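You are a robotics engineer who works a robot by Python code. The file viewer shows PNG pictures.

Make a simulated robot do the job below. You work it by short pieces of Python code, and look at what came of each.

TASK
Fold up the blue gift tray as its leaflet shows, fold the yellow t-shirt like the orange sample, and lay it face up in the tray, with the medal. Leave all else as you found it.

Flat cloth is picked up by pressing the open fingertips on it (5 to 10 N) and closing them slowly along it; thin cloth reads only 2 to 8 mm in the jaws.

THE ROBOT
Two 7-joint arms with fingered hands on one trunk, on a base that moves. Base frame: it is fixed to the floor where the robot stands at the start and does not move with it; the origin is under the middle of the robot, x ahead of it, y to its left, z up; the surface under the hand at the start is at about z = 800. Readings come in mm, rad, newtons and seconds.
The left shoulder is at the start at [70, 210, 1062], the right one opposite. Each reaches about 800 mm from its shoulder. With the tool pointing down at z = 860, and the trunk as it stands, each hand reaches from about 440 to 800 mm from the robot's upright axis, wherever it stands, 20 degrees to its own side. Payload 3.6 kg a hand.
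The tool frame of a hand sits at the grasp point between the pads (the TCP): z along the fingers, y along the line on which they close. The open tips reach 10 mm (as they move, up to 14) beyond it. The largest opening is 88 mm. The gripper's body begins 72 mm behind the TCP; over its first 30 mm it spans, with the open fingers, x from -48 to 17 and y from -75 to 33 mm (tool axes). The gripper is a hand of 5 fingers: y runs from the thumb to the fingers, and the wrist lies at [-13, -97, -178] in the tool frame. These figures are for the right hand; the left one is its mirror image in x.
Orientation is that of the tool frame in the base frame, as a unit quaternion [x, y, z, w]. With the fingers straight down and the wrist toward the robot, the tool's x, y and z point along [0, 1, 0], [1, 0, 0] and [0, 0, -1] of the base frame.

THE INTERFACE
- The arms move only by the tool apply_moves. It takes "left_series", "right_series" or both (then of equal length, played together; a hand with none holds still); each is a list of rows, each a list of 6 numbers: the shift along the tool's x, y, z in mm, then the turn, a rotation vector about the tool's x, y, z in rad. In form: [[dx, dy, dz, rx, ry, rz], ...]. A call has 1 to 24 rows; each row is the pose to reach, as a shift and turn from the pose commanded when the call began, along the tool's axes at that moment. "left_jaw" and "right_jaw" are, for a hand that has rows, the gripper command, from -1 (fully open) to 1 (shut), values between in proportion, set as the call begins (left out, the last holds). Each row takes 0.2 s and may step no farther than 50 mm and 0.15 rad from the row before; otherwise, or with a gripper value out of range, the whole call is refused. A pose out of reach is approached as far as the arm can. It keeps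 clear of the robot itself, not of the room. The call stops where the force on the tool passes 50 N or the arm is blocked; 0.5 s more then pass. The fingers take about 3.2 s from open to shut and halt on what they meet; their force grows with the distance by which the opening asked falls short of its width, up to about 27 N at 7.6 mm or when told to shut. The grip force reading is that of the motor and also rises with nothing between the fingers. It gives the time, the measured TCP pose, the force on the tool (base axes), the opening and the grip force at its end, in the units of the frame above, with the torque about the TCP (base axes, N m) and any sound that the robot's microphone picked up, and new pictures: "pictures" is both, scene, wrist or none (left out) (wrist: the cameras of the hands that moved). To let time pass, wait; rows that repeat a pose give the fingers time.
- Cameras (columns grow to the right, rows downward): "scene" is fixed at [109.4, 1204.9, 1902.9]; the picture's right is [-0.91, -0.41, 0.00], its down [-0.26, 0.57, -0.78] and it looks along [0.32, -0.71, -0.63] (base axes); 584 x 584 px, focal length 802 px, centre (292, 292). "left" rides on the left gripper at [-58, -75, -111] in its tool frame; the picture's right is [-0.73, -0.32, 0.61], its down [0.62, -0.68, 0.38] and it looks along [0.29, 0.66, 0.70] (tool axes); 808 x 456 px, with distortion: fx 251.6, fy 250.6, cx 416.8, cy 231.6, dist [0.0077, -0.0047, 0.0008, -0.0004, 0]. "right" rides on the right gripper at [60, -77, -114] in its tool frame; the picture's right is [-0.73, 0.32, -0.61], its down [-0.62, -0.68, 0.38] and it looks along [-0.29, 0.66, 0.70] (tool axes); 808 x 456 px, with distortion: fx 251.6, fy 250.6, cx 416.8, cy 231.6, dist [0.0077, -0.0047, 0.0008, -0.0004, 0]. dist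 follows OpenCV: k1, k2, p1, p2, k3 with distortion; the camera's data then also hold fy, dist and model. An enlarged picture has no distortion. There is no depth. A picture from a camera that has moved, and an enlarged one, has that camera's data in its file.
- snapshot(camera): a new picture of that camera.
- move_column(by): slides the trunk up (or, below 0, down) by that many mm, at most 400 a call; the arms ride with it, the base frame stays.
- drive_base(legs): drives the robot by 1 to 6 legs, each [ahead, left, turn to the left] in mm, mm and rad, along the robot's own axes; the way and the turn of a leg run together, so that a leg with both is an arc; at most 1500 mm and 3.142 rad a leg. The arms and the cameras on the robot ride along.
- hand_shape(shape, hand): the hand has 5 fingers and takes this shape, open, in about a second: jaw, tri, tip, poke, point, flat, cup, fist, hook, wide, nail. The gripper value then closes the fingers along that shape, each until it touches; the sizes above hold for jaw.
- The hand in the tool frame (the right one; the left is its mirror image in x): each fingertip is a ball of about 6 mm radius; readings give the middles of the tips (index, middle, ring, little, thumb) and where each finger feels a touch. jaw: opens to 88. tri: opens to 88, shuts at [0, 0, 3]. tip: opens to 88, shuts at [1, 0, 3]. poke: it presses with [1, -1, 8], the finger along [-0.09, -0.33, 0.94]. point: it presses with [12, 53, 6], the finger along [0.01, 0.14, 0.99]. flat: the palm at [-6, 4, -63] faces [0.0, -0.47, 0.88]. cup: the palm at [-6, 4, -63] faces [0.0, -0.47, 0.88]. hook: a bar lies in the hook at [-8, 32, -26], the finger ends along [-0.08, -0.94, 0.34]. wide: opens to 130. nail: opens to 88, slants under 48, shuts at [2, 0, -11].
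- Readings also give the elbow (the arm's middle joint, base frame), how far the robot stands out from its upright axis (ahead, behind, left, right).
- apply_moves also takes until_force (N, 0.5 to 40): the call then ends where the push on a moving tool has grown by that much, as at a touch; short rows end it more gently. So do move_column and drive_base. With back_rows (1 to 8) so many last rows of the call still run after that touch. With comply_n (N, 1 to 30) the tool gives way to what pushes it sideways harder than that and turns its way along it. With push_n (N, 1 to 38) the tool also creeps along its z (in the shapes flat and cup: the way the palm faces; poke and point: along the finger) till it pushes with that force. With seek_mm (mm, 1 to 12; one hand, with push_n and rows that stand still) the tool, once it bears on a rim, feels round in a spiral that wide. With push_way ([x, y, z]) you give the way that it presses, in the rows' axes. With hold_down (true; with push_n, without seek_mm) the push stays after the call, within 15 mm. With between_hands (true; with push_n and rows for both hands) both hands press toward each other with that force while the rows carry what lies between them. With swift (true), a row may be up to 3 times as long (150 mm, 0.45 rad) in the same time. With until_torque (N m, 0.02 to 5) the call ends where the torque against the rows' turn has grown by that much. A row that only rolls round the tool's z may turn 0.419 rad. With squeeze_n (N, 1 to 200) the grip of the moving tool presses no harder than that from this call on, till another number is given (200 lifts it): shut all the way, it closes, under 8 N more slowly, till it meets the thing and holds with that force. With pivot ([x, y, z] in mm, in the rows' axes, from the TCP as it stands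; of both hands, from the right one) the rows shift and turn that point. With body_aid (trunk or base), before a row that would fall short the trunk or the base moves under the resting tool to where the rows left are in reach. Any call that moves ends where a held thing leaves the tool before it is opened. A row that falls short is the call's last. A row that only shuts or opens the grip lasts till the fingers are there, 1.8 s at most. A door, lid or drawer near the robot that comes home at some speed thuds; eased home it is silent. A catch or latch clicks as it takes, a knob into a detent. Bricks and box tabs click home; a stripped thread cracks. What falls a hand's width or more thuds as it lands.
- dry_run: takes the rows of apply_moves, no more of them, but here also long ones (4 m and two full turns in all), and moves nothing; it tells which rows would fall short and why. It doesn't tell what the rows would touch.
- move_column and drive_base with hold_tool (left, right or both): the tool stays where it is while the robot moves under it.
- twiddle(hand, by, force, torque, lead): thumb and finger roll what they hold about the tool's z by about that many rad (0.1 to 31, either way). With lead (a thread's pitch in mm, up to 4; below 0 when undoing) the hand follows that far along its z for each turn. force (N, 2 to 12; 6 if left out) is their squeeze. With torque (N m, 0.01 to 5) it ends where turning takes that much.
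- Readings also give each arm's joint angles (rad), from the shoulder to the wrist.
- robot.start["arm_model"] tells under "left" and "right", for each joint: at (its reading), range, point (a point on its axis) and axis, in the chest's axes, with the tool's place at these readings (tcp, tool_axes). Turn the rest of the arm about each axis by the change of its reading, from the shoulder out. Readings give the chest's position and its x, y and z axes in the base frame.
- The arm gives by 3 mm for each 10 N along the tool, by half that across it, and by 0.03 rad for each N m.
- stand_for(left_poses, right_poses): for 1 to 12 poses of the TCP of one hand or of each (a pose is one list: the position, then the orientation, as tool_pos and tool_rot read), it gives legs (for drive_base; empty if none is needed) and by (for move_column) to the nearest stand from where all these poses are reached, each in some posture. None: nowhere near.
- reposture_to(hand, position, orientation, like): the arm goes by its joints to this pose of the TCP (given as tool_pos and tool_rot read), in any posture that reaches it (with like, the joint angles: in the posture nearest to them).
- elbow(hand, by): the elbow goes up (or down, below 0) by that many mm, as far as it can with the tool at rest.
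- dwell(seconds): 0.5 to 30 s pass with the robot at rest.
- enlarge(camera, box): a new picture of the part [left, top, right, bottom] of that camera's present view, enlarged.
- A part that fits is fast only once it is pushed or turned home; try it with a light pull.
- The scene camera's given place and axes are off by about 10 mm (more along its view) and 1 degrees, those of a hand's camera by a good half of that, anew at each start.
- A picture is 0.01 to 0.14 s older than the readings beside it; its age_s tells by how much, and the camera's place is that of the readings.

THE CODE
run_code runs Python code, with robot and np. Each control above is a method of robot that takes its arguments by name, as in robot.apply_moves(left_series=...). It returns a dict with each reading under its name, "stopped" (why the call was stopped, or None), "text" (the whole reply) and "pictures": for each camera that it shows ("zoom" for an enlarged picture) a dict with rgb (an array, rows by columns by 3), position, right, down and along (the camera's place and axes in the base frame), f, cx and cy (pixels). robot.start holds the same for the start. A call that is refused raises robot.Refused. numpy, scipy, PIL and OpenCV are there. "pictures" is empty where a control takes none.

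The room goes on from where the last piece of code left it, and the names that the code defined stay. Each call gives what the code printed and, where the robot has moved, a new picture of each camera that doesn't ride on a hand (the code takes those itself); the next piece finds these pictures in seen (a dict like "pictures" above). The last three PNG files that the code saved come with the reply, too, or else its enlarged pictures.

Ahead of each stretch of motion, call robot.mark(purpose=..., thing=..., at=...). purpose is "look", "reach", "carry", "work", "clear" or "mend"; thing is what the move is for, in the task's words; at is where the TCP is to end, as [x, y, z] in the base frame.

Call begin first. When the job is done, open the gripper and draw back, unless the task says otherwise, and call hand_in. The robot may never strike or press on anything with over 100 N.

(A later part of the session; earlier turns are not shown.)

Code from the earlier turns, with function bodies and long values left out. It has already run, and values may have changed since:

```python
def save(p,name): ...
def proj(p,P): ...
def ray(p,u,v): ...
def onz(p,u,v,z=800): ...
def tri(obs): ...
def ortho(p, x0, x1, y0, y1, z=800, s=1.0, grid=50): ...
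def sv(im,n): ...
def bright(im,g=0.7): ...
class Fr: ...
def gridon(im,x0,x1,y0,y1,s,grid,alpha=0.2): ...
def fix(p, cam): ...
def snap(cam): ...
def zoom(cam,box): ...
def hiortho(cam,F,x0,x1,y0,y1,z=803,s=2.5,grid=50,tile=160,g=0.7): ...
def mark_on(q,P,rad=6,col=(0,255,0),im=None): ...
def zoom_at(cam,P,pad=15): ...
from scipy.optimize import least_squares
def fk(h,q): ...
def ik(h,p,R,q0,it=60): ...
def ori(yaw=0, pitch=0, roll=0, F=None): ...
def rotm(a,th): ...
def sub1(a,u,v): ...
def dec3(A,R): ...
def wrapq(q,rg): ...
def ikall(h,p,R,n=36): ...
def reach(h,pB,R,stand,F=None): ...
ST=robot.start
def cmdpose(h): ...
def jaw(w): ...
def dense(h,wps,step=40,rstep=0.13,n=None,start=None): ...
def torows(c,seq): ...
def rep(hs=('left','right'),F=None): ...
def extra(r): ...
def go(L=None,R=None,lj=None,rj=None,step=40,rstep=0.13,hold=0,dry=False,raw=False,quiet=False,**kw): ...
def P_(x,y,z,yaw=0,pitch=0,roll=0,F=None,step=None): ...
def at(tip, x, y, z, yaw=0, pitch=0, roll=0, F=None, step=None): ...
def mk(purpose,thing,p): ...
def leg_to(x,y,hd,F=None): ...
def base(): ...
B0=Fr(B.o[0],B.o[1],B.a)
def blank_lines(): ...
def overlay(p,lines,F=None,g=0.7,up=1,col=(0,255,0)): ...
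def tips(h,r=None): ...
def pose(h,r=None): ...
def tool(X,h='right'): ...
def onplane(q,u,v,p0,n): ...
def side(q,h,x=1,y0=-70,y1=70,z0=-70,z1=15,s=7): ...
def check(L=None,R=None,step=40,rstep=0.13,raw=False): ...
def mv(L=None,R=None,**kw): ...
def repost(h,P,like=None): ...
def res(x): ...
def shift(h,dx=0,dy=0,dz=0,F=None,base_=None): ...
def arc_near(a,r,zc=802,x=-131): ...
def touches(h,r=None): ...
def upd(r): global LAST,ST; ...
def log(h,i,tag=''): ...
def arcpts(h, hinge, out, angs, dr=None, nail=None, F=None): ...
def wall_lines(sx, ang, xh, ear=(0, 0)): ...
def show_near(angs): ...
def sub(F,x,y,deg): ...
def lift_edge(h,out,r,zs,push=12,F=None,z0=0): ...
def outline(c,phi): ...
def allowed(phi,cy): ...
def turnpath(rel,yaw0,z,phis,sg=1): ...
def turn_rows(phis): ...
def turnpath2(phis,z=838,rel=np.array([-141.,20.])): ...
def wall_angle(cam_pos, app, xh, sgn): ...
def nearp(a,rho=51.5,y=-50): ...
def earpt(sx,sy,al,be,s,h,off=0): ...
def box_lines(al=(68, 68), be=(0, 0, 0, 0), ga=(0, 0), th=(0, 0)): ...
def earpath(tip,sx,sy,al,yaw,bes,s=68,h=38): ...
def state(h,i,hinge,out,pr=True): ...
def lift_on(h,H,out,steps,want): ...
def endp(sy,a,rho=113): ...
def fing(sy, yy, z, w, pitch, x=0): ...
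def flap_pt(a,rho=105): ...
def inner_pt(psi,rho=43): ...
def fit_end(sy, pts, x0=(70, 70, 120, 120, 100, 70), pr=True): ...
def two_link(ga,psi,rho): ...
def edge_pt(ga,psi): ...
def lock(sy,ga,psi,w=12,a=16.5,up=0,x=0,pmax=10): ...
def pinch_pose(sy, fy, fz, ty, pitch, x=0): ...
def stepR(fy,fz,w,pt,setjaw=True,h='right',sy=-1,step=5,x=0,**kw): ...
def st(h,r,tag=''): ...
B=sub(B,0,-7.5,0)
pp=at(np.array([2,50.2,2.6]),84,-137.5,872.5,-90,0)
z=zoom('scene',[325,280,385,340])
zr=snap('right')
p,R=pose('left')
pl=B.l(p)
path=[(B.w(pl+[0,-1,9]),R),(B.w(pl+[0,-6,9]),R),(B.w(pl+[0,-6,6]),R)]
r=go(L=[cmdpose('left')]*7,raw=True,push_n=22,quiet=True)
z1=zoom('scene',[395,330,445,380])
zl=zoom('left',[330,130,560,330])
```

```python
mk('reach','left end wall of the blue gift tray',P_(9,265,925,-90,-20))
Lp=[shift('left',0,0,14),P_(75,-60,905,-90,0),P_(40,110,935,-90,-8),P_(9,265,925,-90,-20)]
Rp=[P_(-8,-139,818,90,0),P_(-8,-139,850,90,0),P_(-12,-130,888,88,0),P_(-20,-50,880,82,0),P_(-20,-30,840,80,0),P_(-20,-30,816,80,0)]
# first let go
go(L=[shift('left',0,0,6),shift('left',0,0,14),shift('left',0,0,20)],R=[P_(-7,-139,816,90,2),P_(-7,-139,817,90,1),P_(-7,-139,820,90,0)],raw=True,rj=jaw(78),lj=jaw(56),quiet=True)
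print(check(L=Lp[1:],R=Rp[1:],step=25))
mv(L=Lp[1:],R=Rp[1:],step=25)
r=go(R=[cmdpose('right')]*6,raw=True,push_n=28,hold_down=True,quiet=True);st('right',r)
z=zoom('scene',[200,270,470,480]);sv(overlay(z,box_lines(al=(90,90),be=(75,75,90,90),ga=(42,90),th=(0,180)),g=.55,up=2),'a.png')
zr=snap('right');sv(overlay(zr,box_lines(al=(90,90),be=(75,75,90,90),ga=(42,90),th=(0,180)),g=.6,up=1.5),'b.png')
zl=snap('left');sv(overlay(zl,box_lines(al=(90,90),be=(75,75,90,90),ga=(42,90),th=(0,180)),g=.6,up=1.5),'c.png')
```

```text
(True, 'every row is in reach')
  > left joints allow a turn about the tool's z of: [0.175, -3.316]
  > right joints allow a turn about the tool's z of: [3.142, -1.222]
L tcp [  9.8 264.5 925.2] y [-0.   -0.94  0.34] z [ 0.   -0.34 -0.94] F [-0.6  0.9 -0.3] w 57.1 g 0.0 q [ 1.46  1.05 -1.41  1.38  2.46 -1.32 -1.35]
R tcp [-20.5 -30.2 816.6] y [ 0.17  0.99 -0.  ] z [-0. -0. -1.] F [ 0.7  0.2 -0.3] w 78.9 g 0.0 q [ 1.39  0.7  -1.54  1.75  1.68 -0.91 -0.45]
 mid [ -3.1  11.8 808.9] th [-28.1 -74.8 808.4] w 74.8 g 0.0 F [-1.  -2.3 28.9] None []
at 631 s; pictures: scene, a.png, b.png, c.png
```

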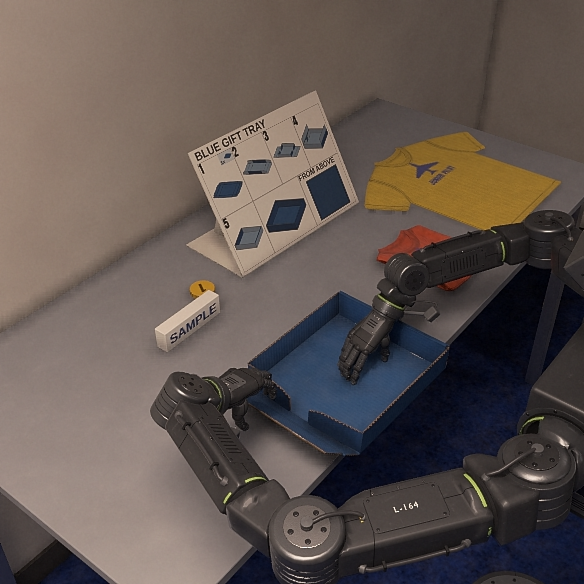

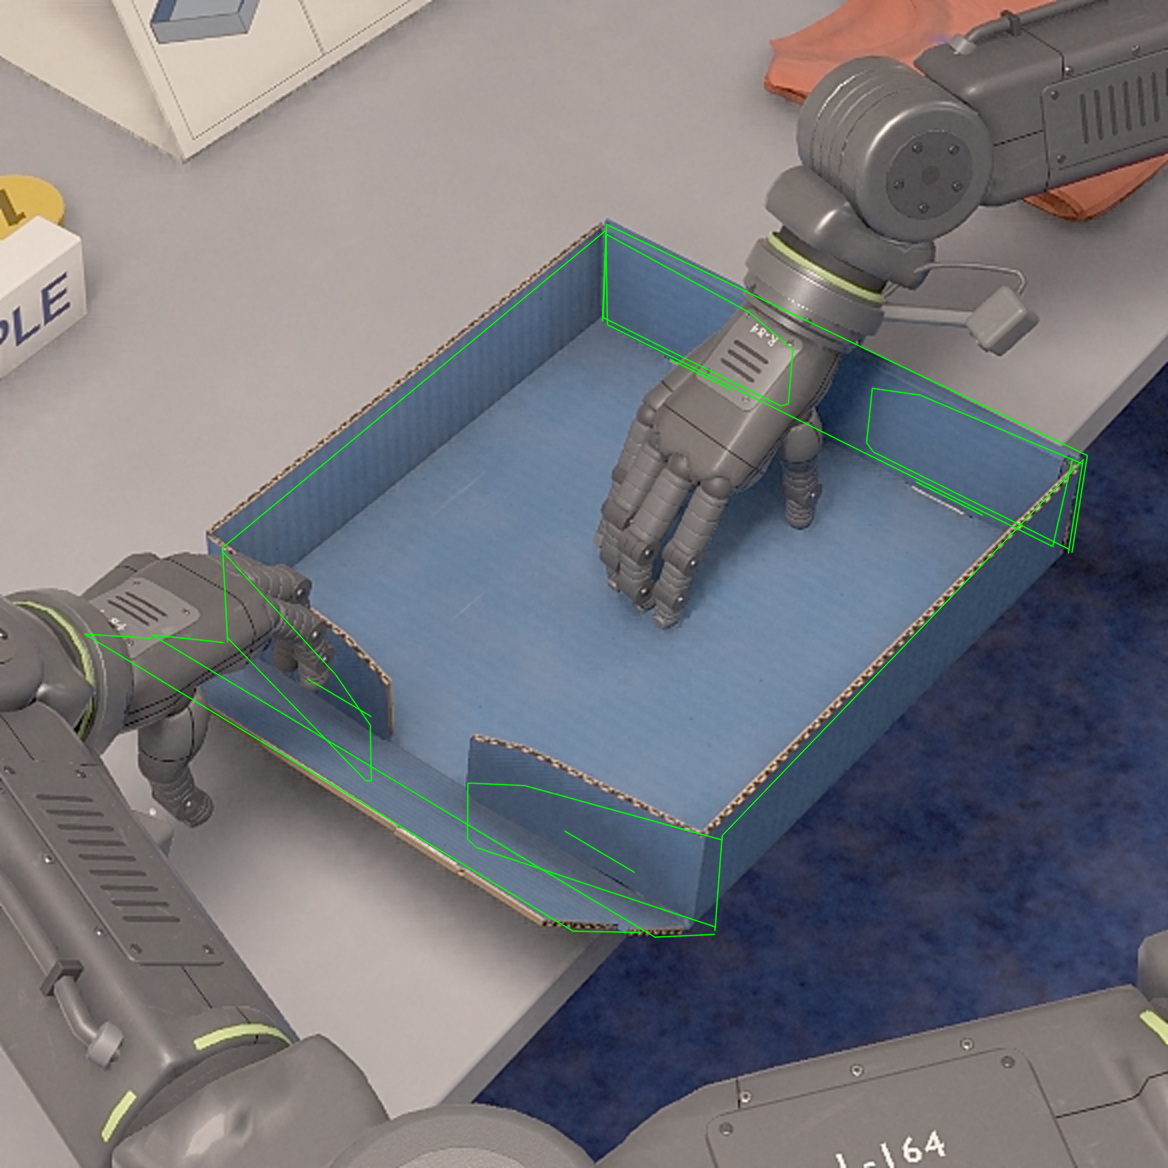

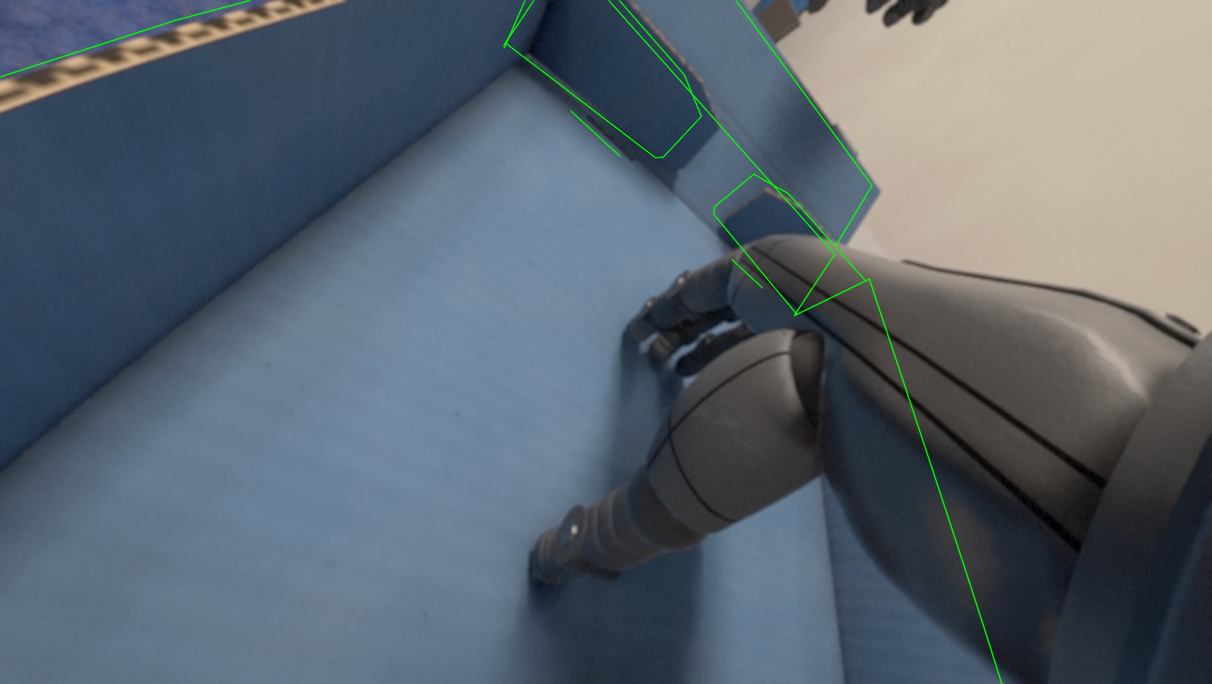

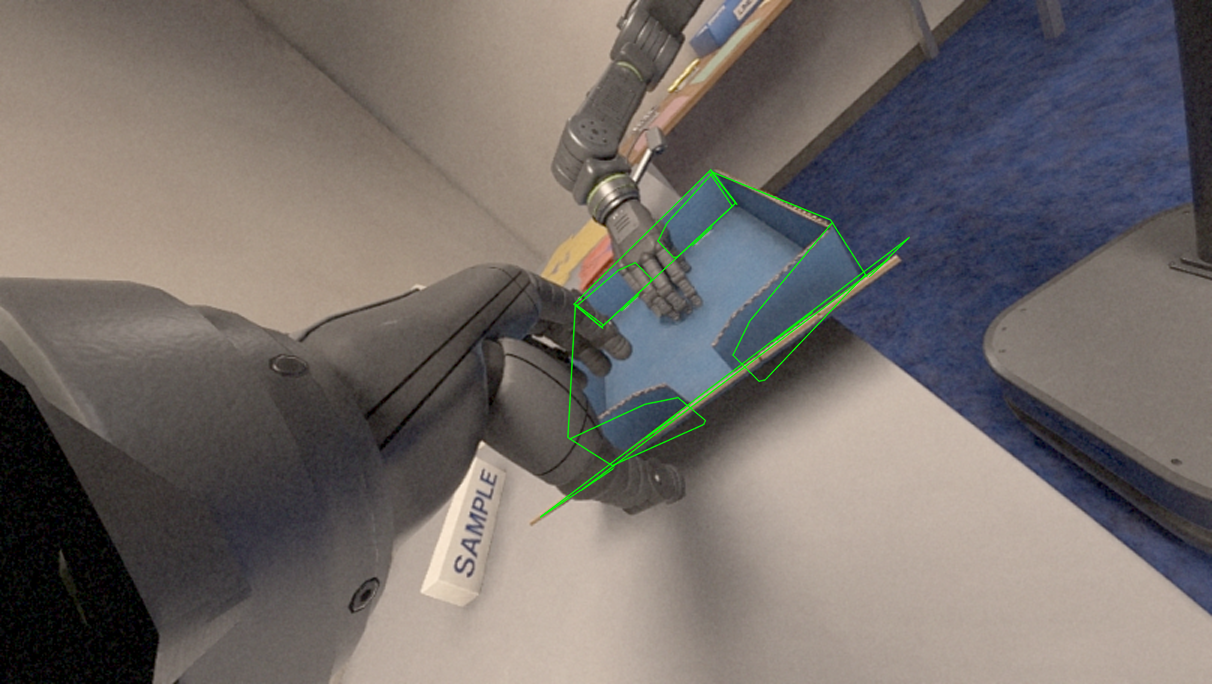

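```python
def fitbox(obs,x0=(0,0,0)):
    def f(x):
        Fx=sub(B,*x);r=[]
        for p,X,u,v in obs:
            Xw=Fx.w(X);r+=list((proj(p,Xw)-[u,v])*((Xw-p['position'])@p['along'])/p['f'])
        return r
    s=least_squares(f,x0);print('shift',s.x.round(1),'res',np.round(s.fun,1));return sub(B,*s.x)
h2=lambda u:(u+.5)/2-.5
obs=[(z,(131,-139.5,858.7),h2(603),h2(228)),(z,(-132,-139.5,858.7),h2(1077),h2(463)),(z,(131,139.5,858.7),h2(209),h2(534)),(z,(-132,139.5,858.7),h2(705),h2(832))]
B=fitbox(obs);print(B0.l(B.w([0,0,0])).round(1),np.degrees(B.a-B0.a))
h15=lambda u:(u+.5)/1.5-.5
x=fit_end(1,[(z,('edge',-1),h2(544),h2(923)),(zl,('edge',-1),h15(898),h15(259)),(zl,('edge',1),h15(532),h15(523)),(zr,('edge',1),h15(879),h15(190)),(z,('eartop',-1),h2(472),h2(738)),(zl,('eartop',-1),h15(714),h15(344)),(z,('eartop',1),h2(388),h2(680)),(z,('wall',1),h2(209),h2(534)),(z,('wall',-1),h2(705),h2(832))],x0=(90,90,88,88,42,0))
L=box_lines(al=(x[0],x[1]),be=(x[2],x[3],90,90),ga=(x[4],90),th=(x[5],180))
sv(overlay(z,L,g=.55,up=2),'a.png');sv(overlay(zl,L,g=.6,up=1.5),'c.png');rep()
```

```text
shift [ 5.   1.  -1.2] res [ 0.2 -0.7 -0.7 -0.   1.3  1.1 -0.8 -0.2]
[-117.3   42.7    0. ] -1.4045229628286364
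far,near wall; far,near ear; outer; inner; dx,dy [87.1 86.7 86.4 84.5 41.9  0.  -0.4  0.7] rms 1.06
L tcp [ -2.6 262.5 926.1] y [ 0.02 -0.94  0.34] z [ 0.01 -0.34 -0.94] F [ 0.3  0.7 -0.5] w 57.1 g 0.1 q [ 1.46  1.05 -1.41  1.38  2.46 -1.32 -1.35]
R tcp [-24.5 -31.1 810.9] y [0.15 0.99 0.02] z [ 0.01  0.02 -1.  ] F [-1.  -2.4 28.9] w 74.8 g 0.0 q [ 1.36  0.7  -1.53  1.74  1.68 -0.88 -0.47]
at 631 s; pictures: a.png, c.png
```

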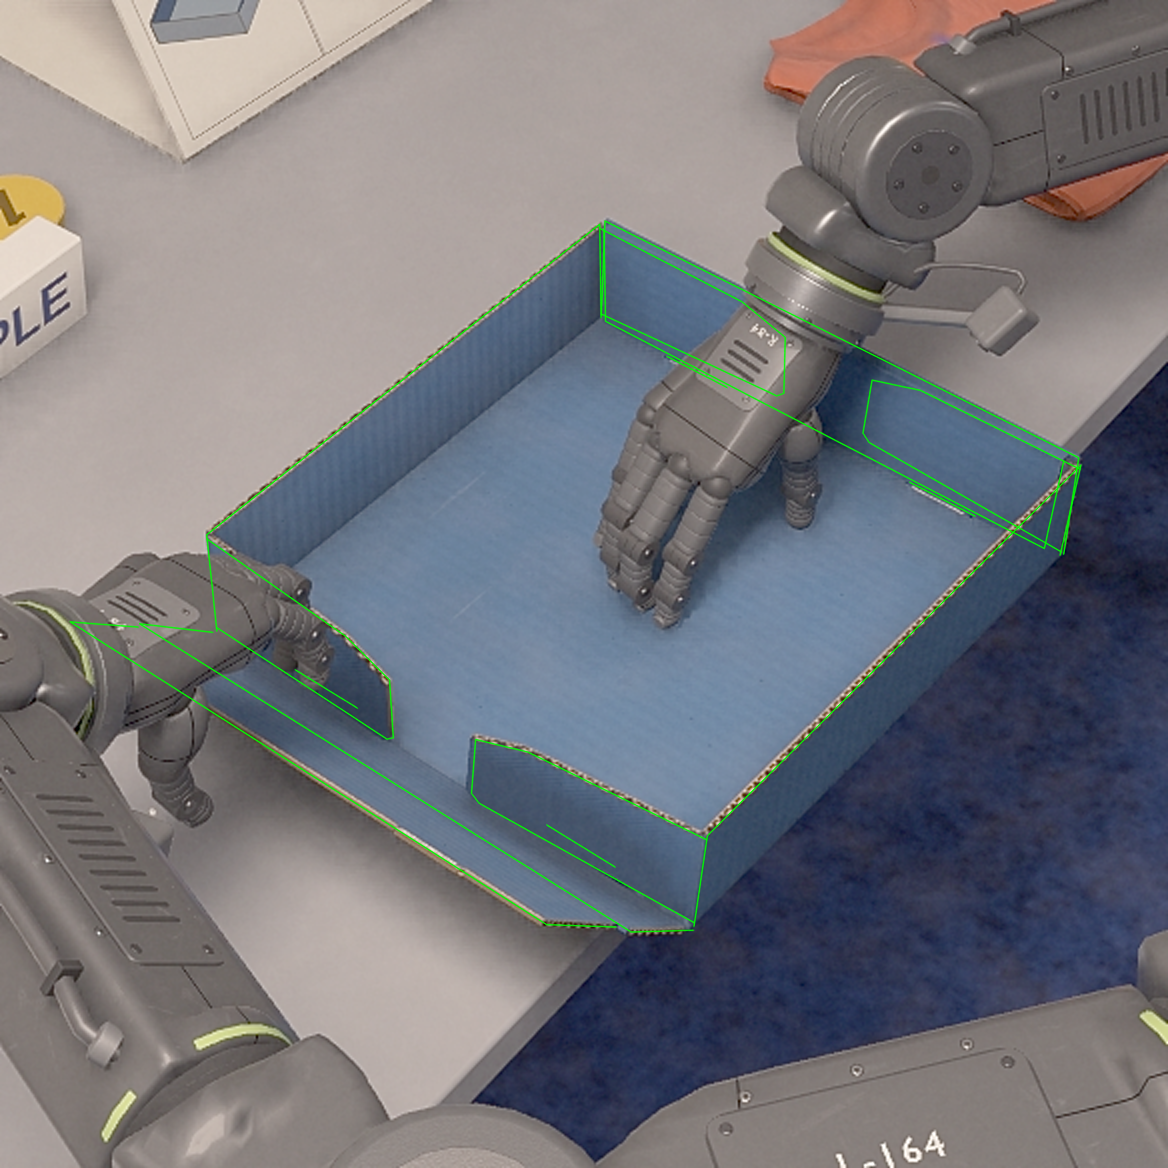

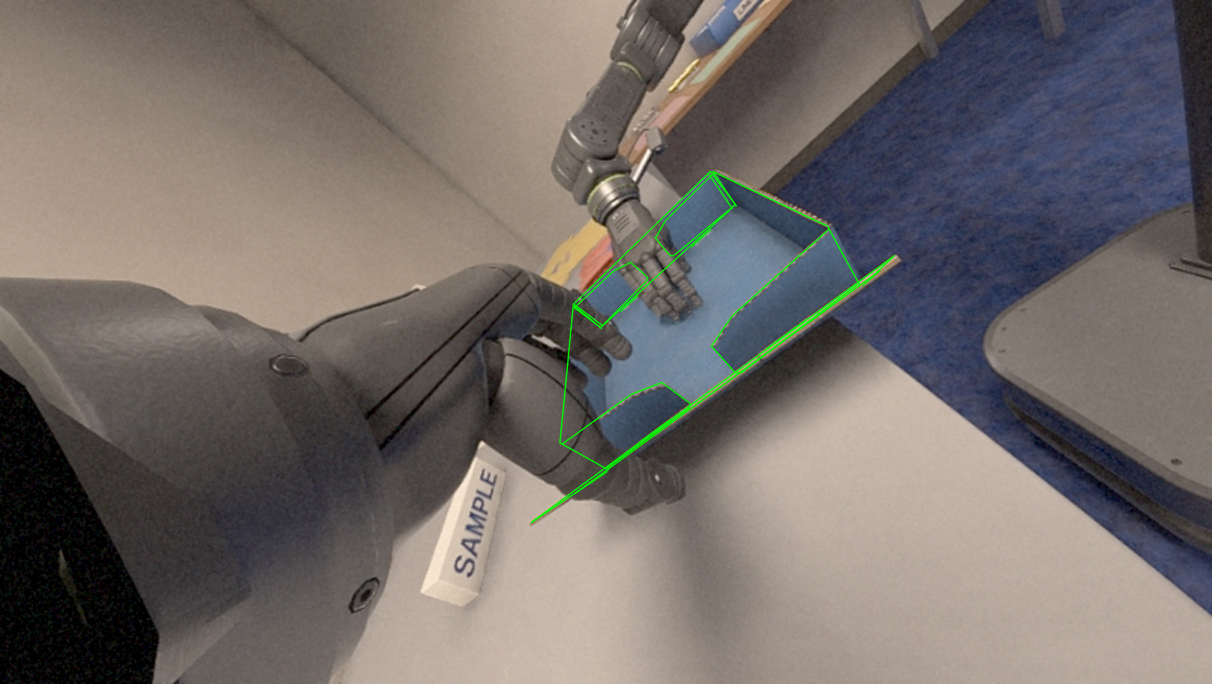

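```python
pre=[fing(1,252,905,56,-24),fing(1,247,868,56,-25)]
arc=[fing(1,233,866,56,-25),fing(1,214,882,56,-25),fing(1,194,894,56,-25),fing(1,170.7,902,56,-22),fing(1,147,906,56,-20)]
brk=[fing(1,*two_link(91,p,43),56,pt) for p,pt in [(105,-18),(120,-15),(135,-12)]]
print(check(L=pre+arc+brk,step=20))
mk('work','left end wall of the blue gift tray',brk[-1])
path=[p+(20,) for p in pre]+[p+(12,) for p in arc]
r=go(L=path,quiet=True);st('left',r,'up')
r=go(L=brk,step=7,quiet=True);st('left',r,'135');rep()
L=box_lines(al=(88,88),be=(90,90,90,90),ga=(91,90),th=(44,180))
z=zoom('scene',[200,300,420,480]);sv(overlay(z,L,g=.55,up=2),'a.png')
zr=zoom('right',[280,0,640,260]);sv(overlay(zr,L,g=.55),'b.png')
zl=snap('left');sv(overlay(zl,L,g=.6,up=1.5),'c.png')
```

```text
(True, 'every row is in reach')
up mid [ -0.4 148.7 905.3] th [ -9.  212.7 883.4] w 56.4 g 0.1 F [ 0.2  3.4 -0.4] None []
135 mid [ -0.4 116.3 899.4] th [ -8.8 183.4 886.2] w 56.1 g 0.0 F [0.6 5.7 1.6] None []
L tcp [ -8.8 149.8 896. ] y [-0.   -0.98  0.22] z [ 0.   -0.22 -0.98] F [0.6 5.7 1.6] w 56.1 g 0.0 q [ 1.49  0.89 -1.51  1.59  2.26 -1.07 -1.09]
R tcp [-24.5 -31.6 811.3] y [0.15 0.99 0.03] z [ 0.01  0.02 -1.  ] F [-2.2 -6.5 25.6] w 78.2 g 0.0 q [ 1.35  0.7  -1.53  1.74  1.68 -0.88 -0.48]
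at 636 s; pictures: scene, a.png, b.png, c.png
```

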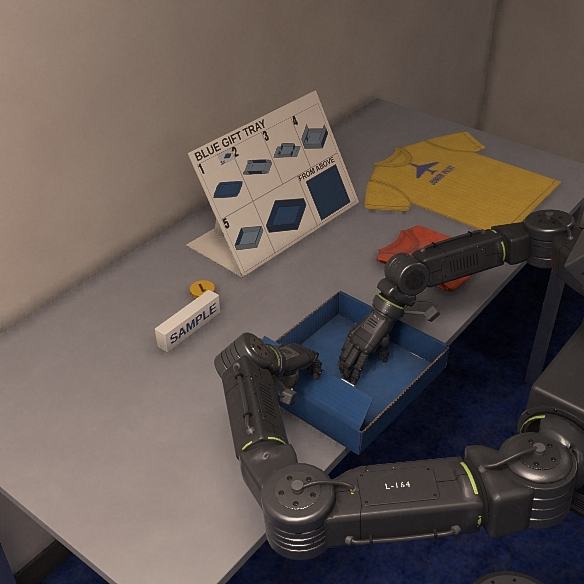

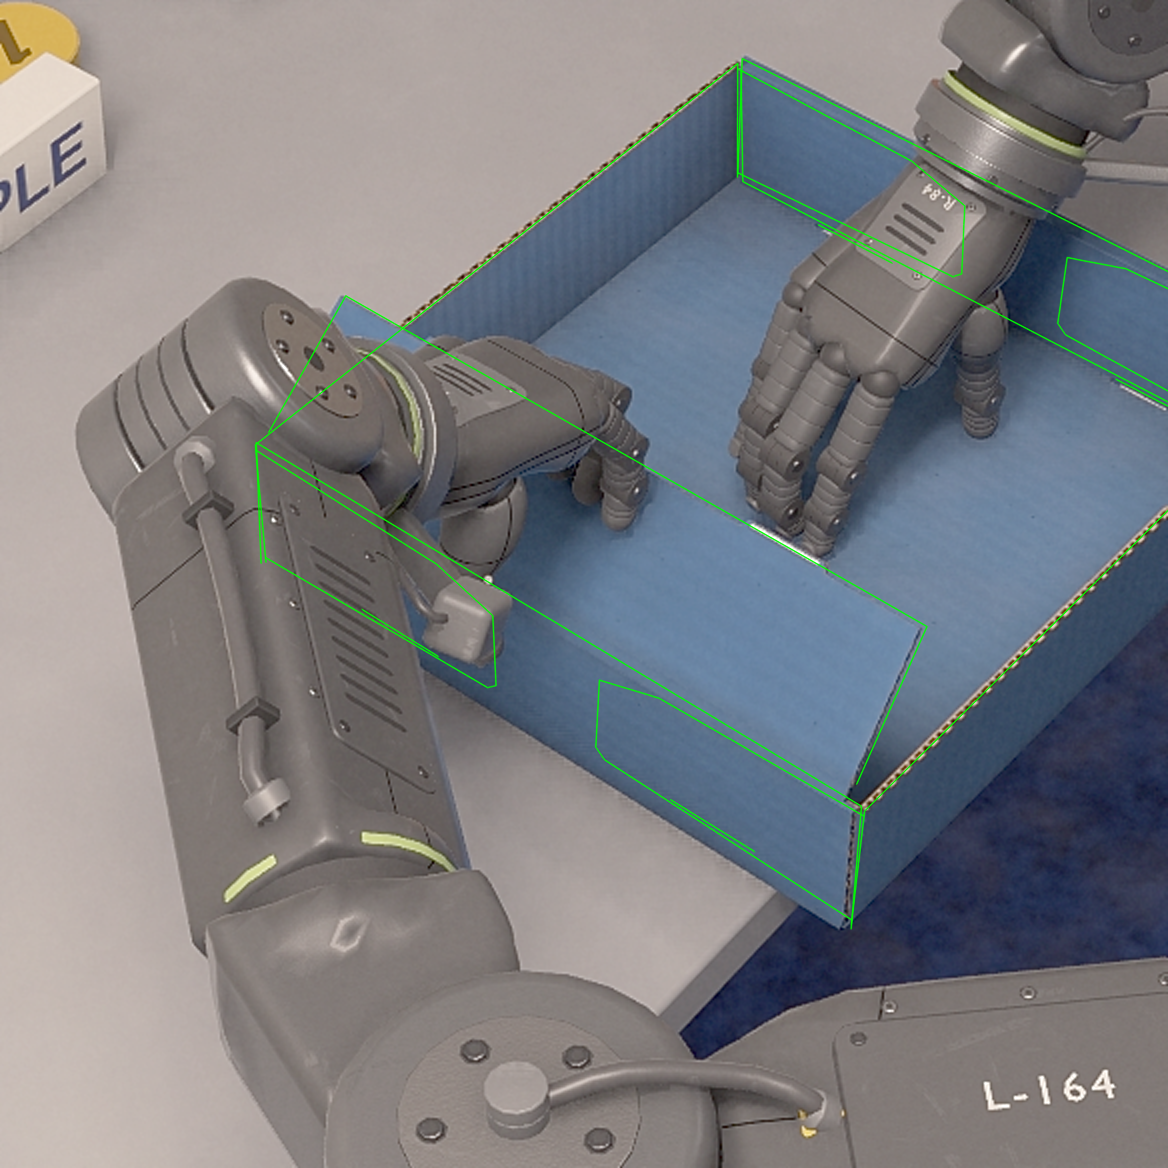

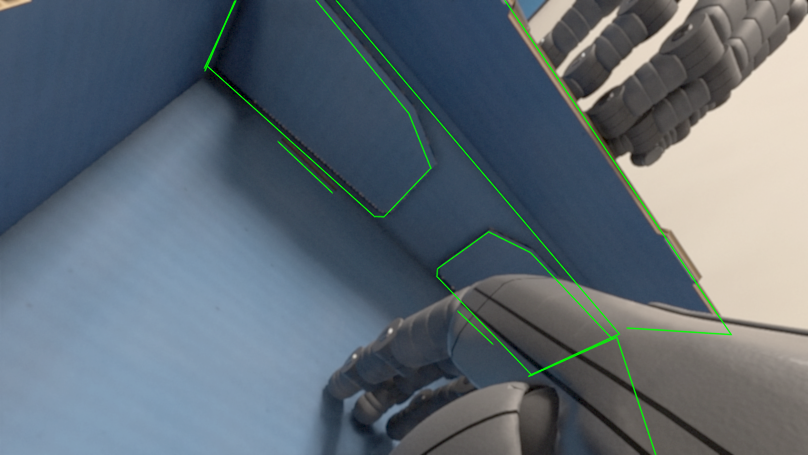

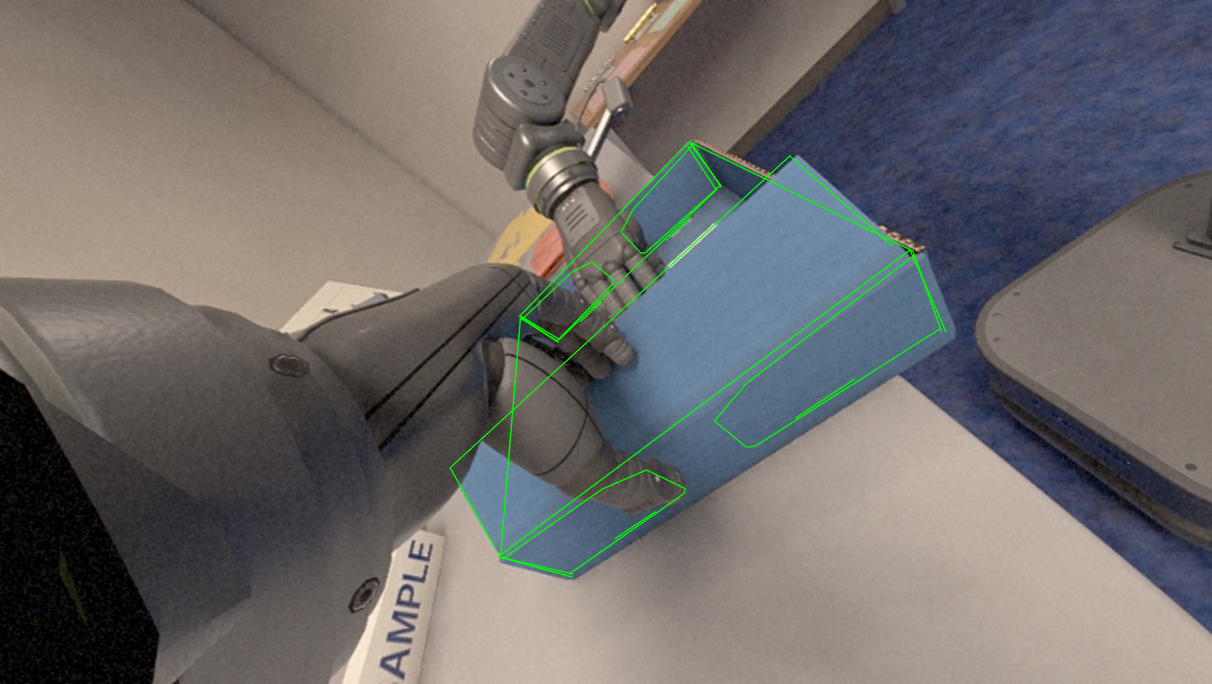

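```python
path=[fing(1,*two_link(91,p,43),56,-12) for p in (152,170,188)]+[fing(1,94,848.6,56,-9),fing(1,98.5,838,56,-6)]
print(check(L=path))
r=go(L=path,step=9,quiet=True);st('left',r,'220')
if np.linalg.norm(ST['left_ft_force'])<14 and not r['stopped']:
    path=[fing(1,101,833,51,-5),fing(1,103.5,828,46,-4),fing(1,106,823.5,40,-3),fing(1,108.5,819.5,35,-2),fing(1,111,816,30,-1),fing(1,112.5,814,27,0)]
    r=go(L=path,raw=True,lj=jaw(27),quiet=True);st('left',r,'250')
rep()
L=box_lines(al=(89,89),be=(90,90,90,90),ga=(90,90),th=(160,180))
zr=zoom('right',[280,0,640,260]);sv(overlay(zr,L,g=.55),'b.png')
zl=snap('left');sv(overlay(zl,L,g=.6,up=1.5),'c.png')
```

```text
(True, 'every row is in reach')
220 mid [ -0.6  94.1 838. ] th [ -9.  165.6 832.8] w 58.1 g 0.1 F [ 0.6 -0.1  5.2] None []
250 mid [ -0.2 100.  814.8] th [ -9.5 152.2 815.2] w 42.2 g 4.8 F [-0.4 -1.4  3.9] None []
L tcp [ -9.  131.8 817.5] y [-0. -1.  0.] z [-0. -0. -1.] F [-0.4 -1.4  3.9] w 42.2 g 4.8 q [ 1.48  0.77 -1.67  1.57  2.03 -0.98 -0.97]
R tcp [-24.7 -32.3 811. ] y [0.15 0.99 0.03] z [ 0.01  0.02 -1.  ] F [-3.  -4.6 26.4] w 78.5 g 0.0 q [ 1.35  0.7  -1.54  1.73  1.67 -0.87 -0.48]
at 640 s; pictures: scene, b.png, c.png
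```

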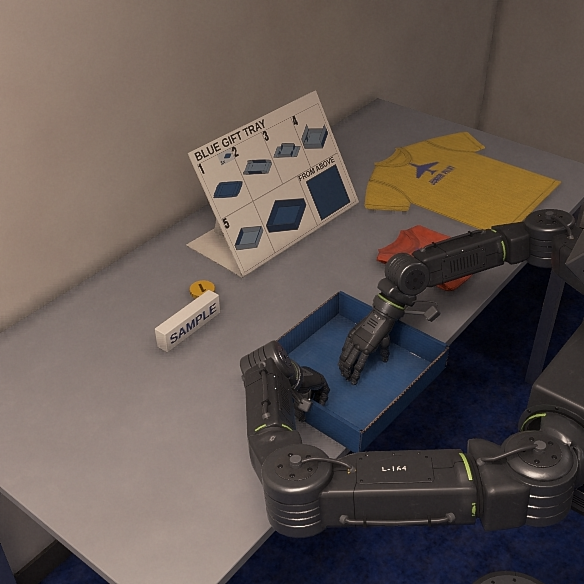

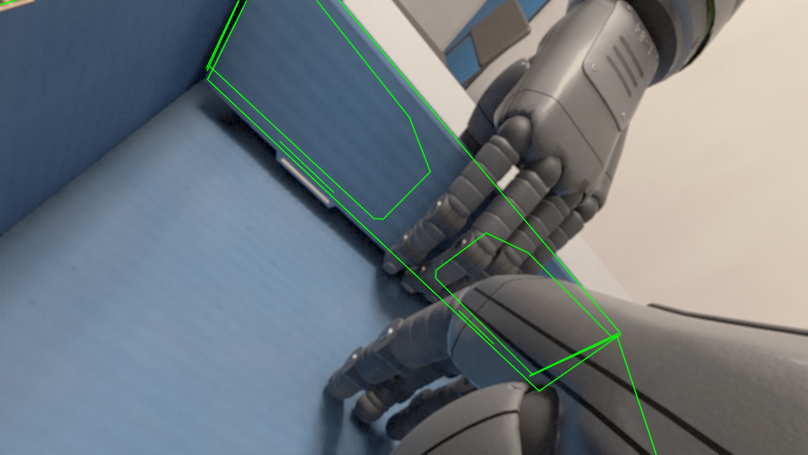

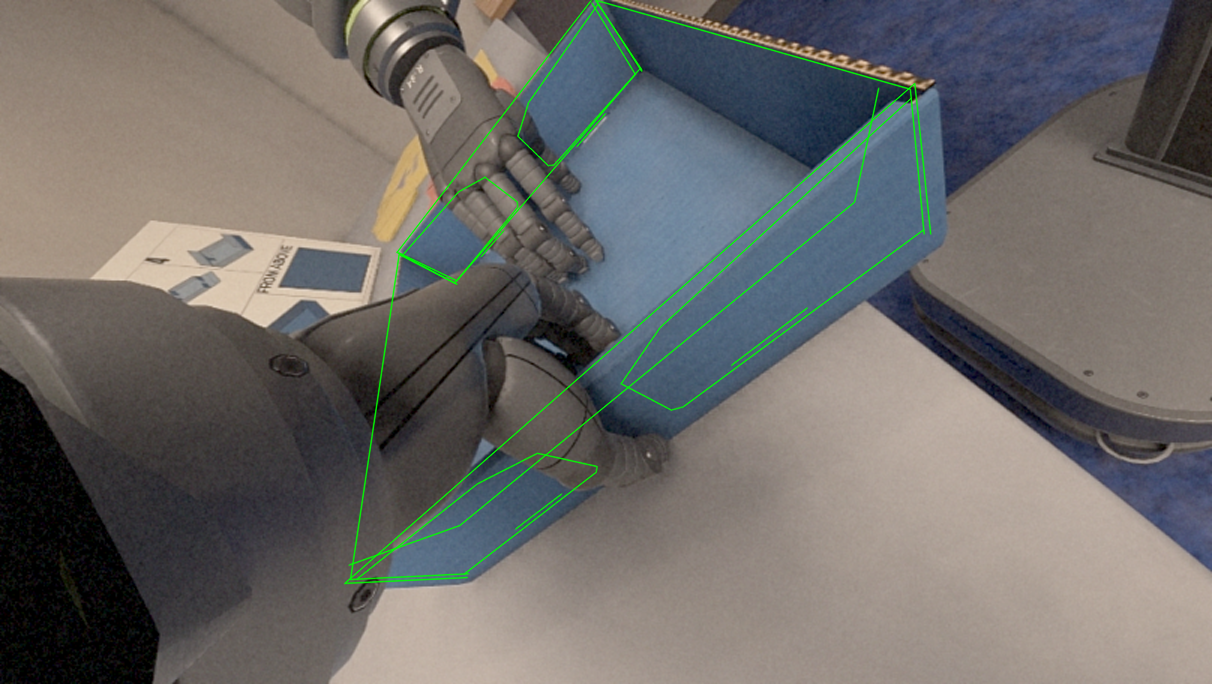

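```python
r=go(L=[fing(1,106,817.5,45,0),fing(1,112,816,45,0)],lj=jaw(45.5),squeeze_n=200,raw=True,quiet=True);st('left',r)
# close: the TCP comes in to the wall's middle as the fingers shut
path=[P_(-9,y,z,-90,pt) for y,z,pt in [(138,818,0),(136,817.5,0),(134.5,817,0),(134,817,-1),(135,817.5,-3),(137,818,-5),(139,818.5,-7),(140,818.5,-9),(141,819,-11),(141,819,-12),(141,819,-12),(141,819,-12)]]
r=go(L=path,lj=1,raw=True,quiet=True);st('left',r);rep()
L=box_lines(al=(89,89),be=(90,90,90,90),ga=(90,90),th=(180,180))
zr=zoom('right',[280,0,640,260]);sv(bright(zr['rgb'],.55),'b.png')
z=zoom('scene',[200,300,420,480]);sv(overlay(z,L,g=.55,up=2),'a.png')
```

```text
mid [ -0.4 108.7 814.4] th [ -8.7 168.1 816.5] w 47.3 g 0.0 F [ 0.7 -4.2 -0.5] None []
 mid [  0.1 117.1 818.8] th [-10.2 149.4 816.5] w 30.6 g 27.3 F [-0.4  4.5 -0.3] None []
L tcp [ -8.9 145.2 816.9] y [ 0.   -0.98  0.2 ] z [ 0.   -0.2  -0.98] F [-0.4  4.5 -0.3] w 30.6 g 27.3 q [ 1.34  0.85 -1.54  1.54  2.2  -0.96 -1.19]
R tcp [-24.6 -31.3 810.9] y [0.15 0.99 0.03] z [ 0.01  0.03 -1.  ] F [-4.1 -6.5 27.6] w 78.2 g 0.0 q [ 1.35  0.7  -1.53  1.73  1.68 -0.87 -0.49]
at 644 s; pictures: scene, b.png, a.png
```

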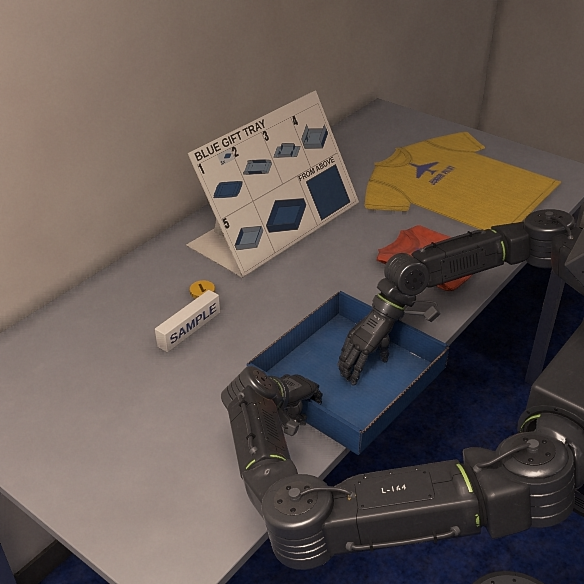

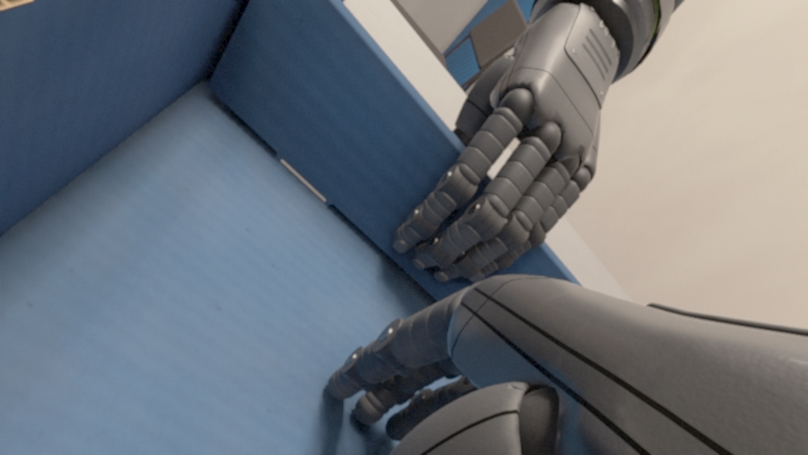

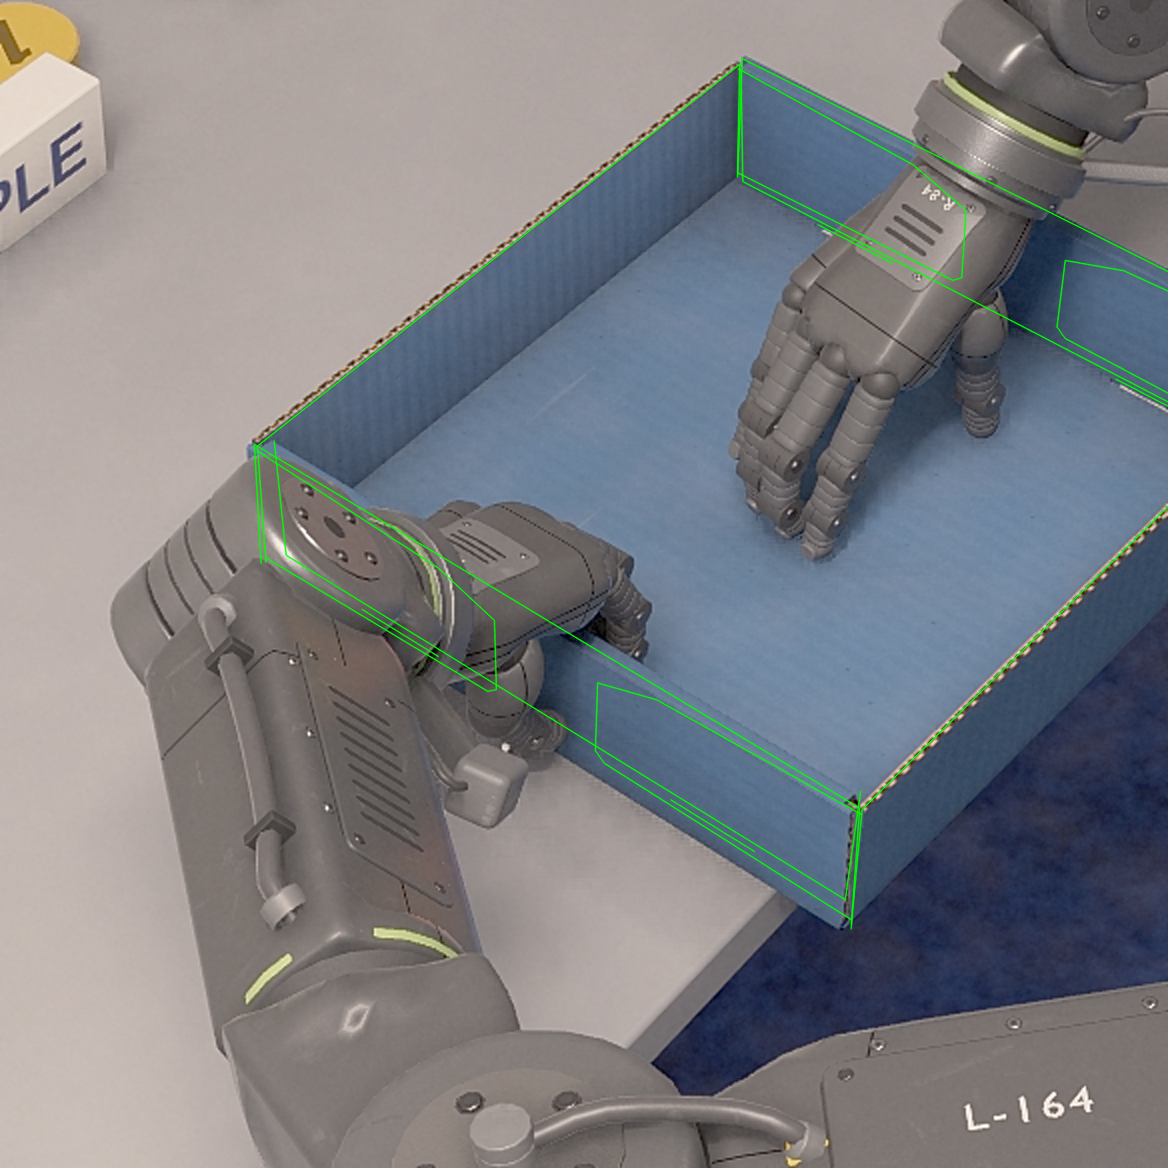

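```python
r=go(L=[P_(-9,145,819,-90,-15),P_(-9,148,819,-90,-20)],step=1,rstep=0.022,hold=3,quiet=True);st('left',r);rep();print(ST['left_fingertips'])
zr=zoom('right',[280,0,640,260]);sv(bright(zr['rgb'],.55),'b.png')
```

```text
mid [ -0.3 120.7 824.5] th [ -8.8 149.7 817.8] w 25.2 g 27.4 F [-0.5 -0.3 -6.6] None []
L tcp [ -9.2 145.7 818.7] y [ 0.   -0.94  0.34] z [-0.   -0.34 -0.94] F [-0.5 -0.3 -6.6] w 25.2 g 27.4 q [ 1.24  0.87 -1.44  1.5   2.33 -0.98 -1.34]
R tcp [-24.4 -32.3 811. ] y [0.15 0.99 0.02] z [ 0.01  0.02 -1.  ] F [-4.1 -5.8 27.9] w 78.9 g 0.1 q [ 1.35  0.7  -1.53  1.74  1.67 -0.88 -0.48]
[[-5.0, 25.1, 3.6], [8.9, 25.5, 3.0], [23.3, 26.0, -0.2], [36.0, 25.7, -10.3], [0.4, -4.0, -0.5]]
at 646 s; pictures: scene, b.png
```

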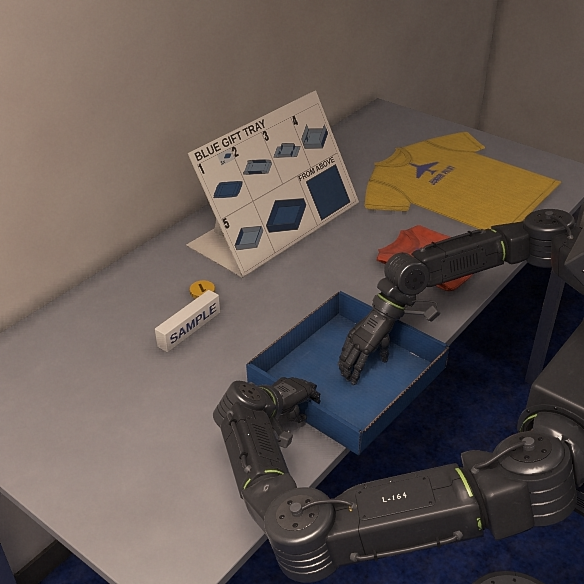

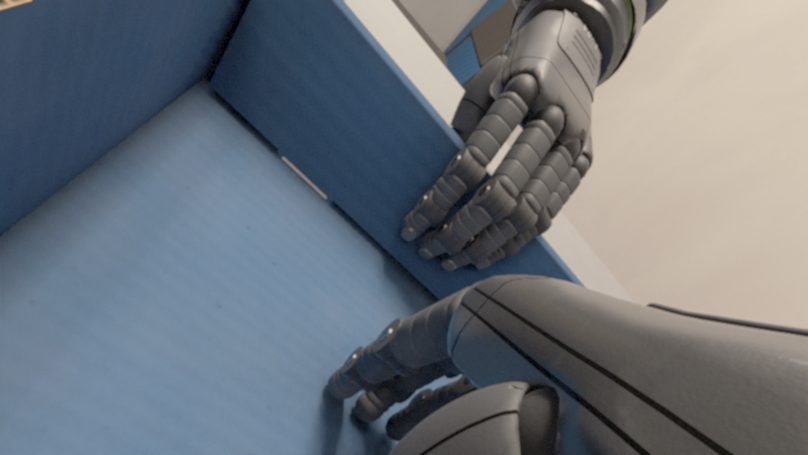

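```python
r=go(L=[P_(-9,155,817,-90,-20)],step=1.2,hold=4,quiet=True);st('left',r);rep();print(ST['left_fingertips'],touches('left'))
zr=zoom('right',[280,0,640,260]);sv(bright(zr['rgb'],.55),'b.png')
```

```text
mid [  0.3 124.7 824.7] th [-10.  152.6 817.1] w 25.5 g 26.9 F [ -0.4 -11.4  -0.5] None []
L tcp [ -9.2 151.3 817.8] y [-0.01 -0.94  0.34] z [-0.   -0.34 -0.94] F [ -0.4 -11.4  -0.5] w 25.5 g 26.9 q [ 1.25  0.88 -1.46  1.49  2.36 -0.99 -1.37]
R tcp [-23.8 -31.5 811. ] y [0.15 0.99 0.01] z [ 0.    0.01 -1.  ] F [ 1.3  1.9 28.2] w 79.9 g 7.5 q [ 1.36  0.69 -1.54  1.73  1.66 -0.89 -0.46]
[[-4.8, 26.8, 2.7], [9.7, 27.3, 2.7], [22.9, 27.2, 0.3], [35.5, 26.7, -11.1], [-0.8, -1.4, 0.2]] ['left_touch: [[-5.2, 24.0, 3.2], [8.9, 24.1, 3.3], [22.9, 23.6, -0.5], [36.1, 24.9, -11.2], [-0.6, 1.0, 1.0]]']
at 649 s; pictures: scene, b.png
```

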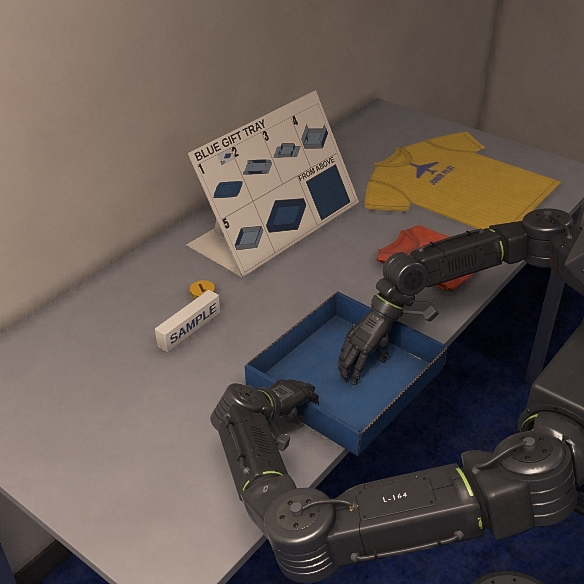

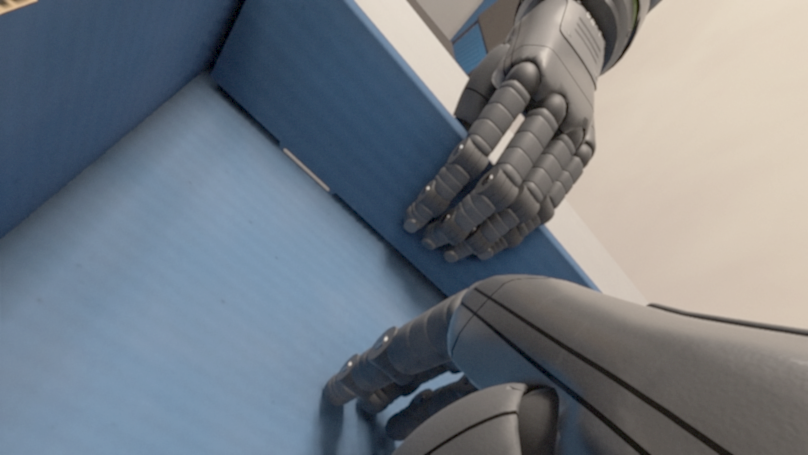

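```python
B=sub(B,0,3,0)
r=go(L=[P_(-9,136,815,-90,2)],lj=jaw(28),step=2.5,rstep=0.07,quiet=True);st('left',r);print(ST['left_fingertips'])
path=[P_(-9,y,z,-90,pt) for y,z,pt in [(136,815.5,2),(136,815.5,2),(137,816,1),(138,816.5,0),(138.5,817,0),(139,817,-2),(139.5,817,-4),(140,817,-6),(141,817,-8),(141.5,817,-10),(142,817,-12),(142,817,-12),(142,817,-12),(142,817,-12)]]
r=go(L=path,lj=1,raw=True,quiet=True);st('left',r);rep();print(ST['left_fingertips'])
zr=zoom('right',[280,0,640,260]);sv(bright(zr['rgb'],.55),'b.png')
```

```text
mid [  0.7 113.1 810. ] th [ -9.5 151.8 812.8] w 28.6 g 3.3 F [-0.   6.6  3. ] None []
[[-4.8, 26.8, 2.7], [8.8, 28.3, 3.3], [22.8, 25.6, -0.8], [34.9, 26.2, -10.6], [-1.0, -10.6, 1.6]]
 mid [  1.1 116.  816.6] th [ -9.1 148.  812.8] w 24.5 g 27.3 F [ 1.   4.8 -6. ] None []
L tcp [ -8.8 142.4 814.3] y [-0.01 -0.98  0.2 ] z [ 0.   -0.2  -0.98] F [ 1.   4.8 -6. ] w 24.5 g 27.3 q [ 1.34  0.85 -1.54  1.54  2.2  -0.97 -1.19]
R tcp [-23.6 -33.  811.1] y [0.15 0.99 0.01] z [ 0.01  0.01 -1.  ] F [ 0.4 -0.5 28.2] w 78.9 g 6.0 q [ 1.36  0.69 -1.54  1.73  1.67 -0.89 -0.47]
[[-5.3, 25.5, 3.3], [10.0, 26.3, 3.0], [23.1, 25.6, 0.3], [34.9, 24.7, -10.9], [-0.4, -5.8, 0.4]]
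at 654 s; pictures: scene, b.png
```

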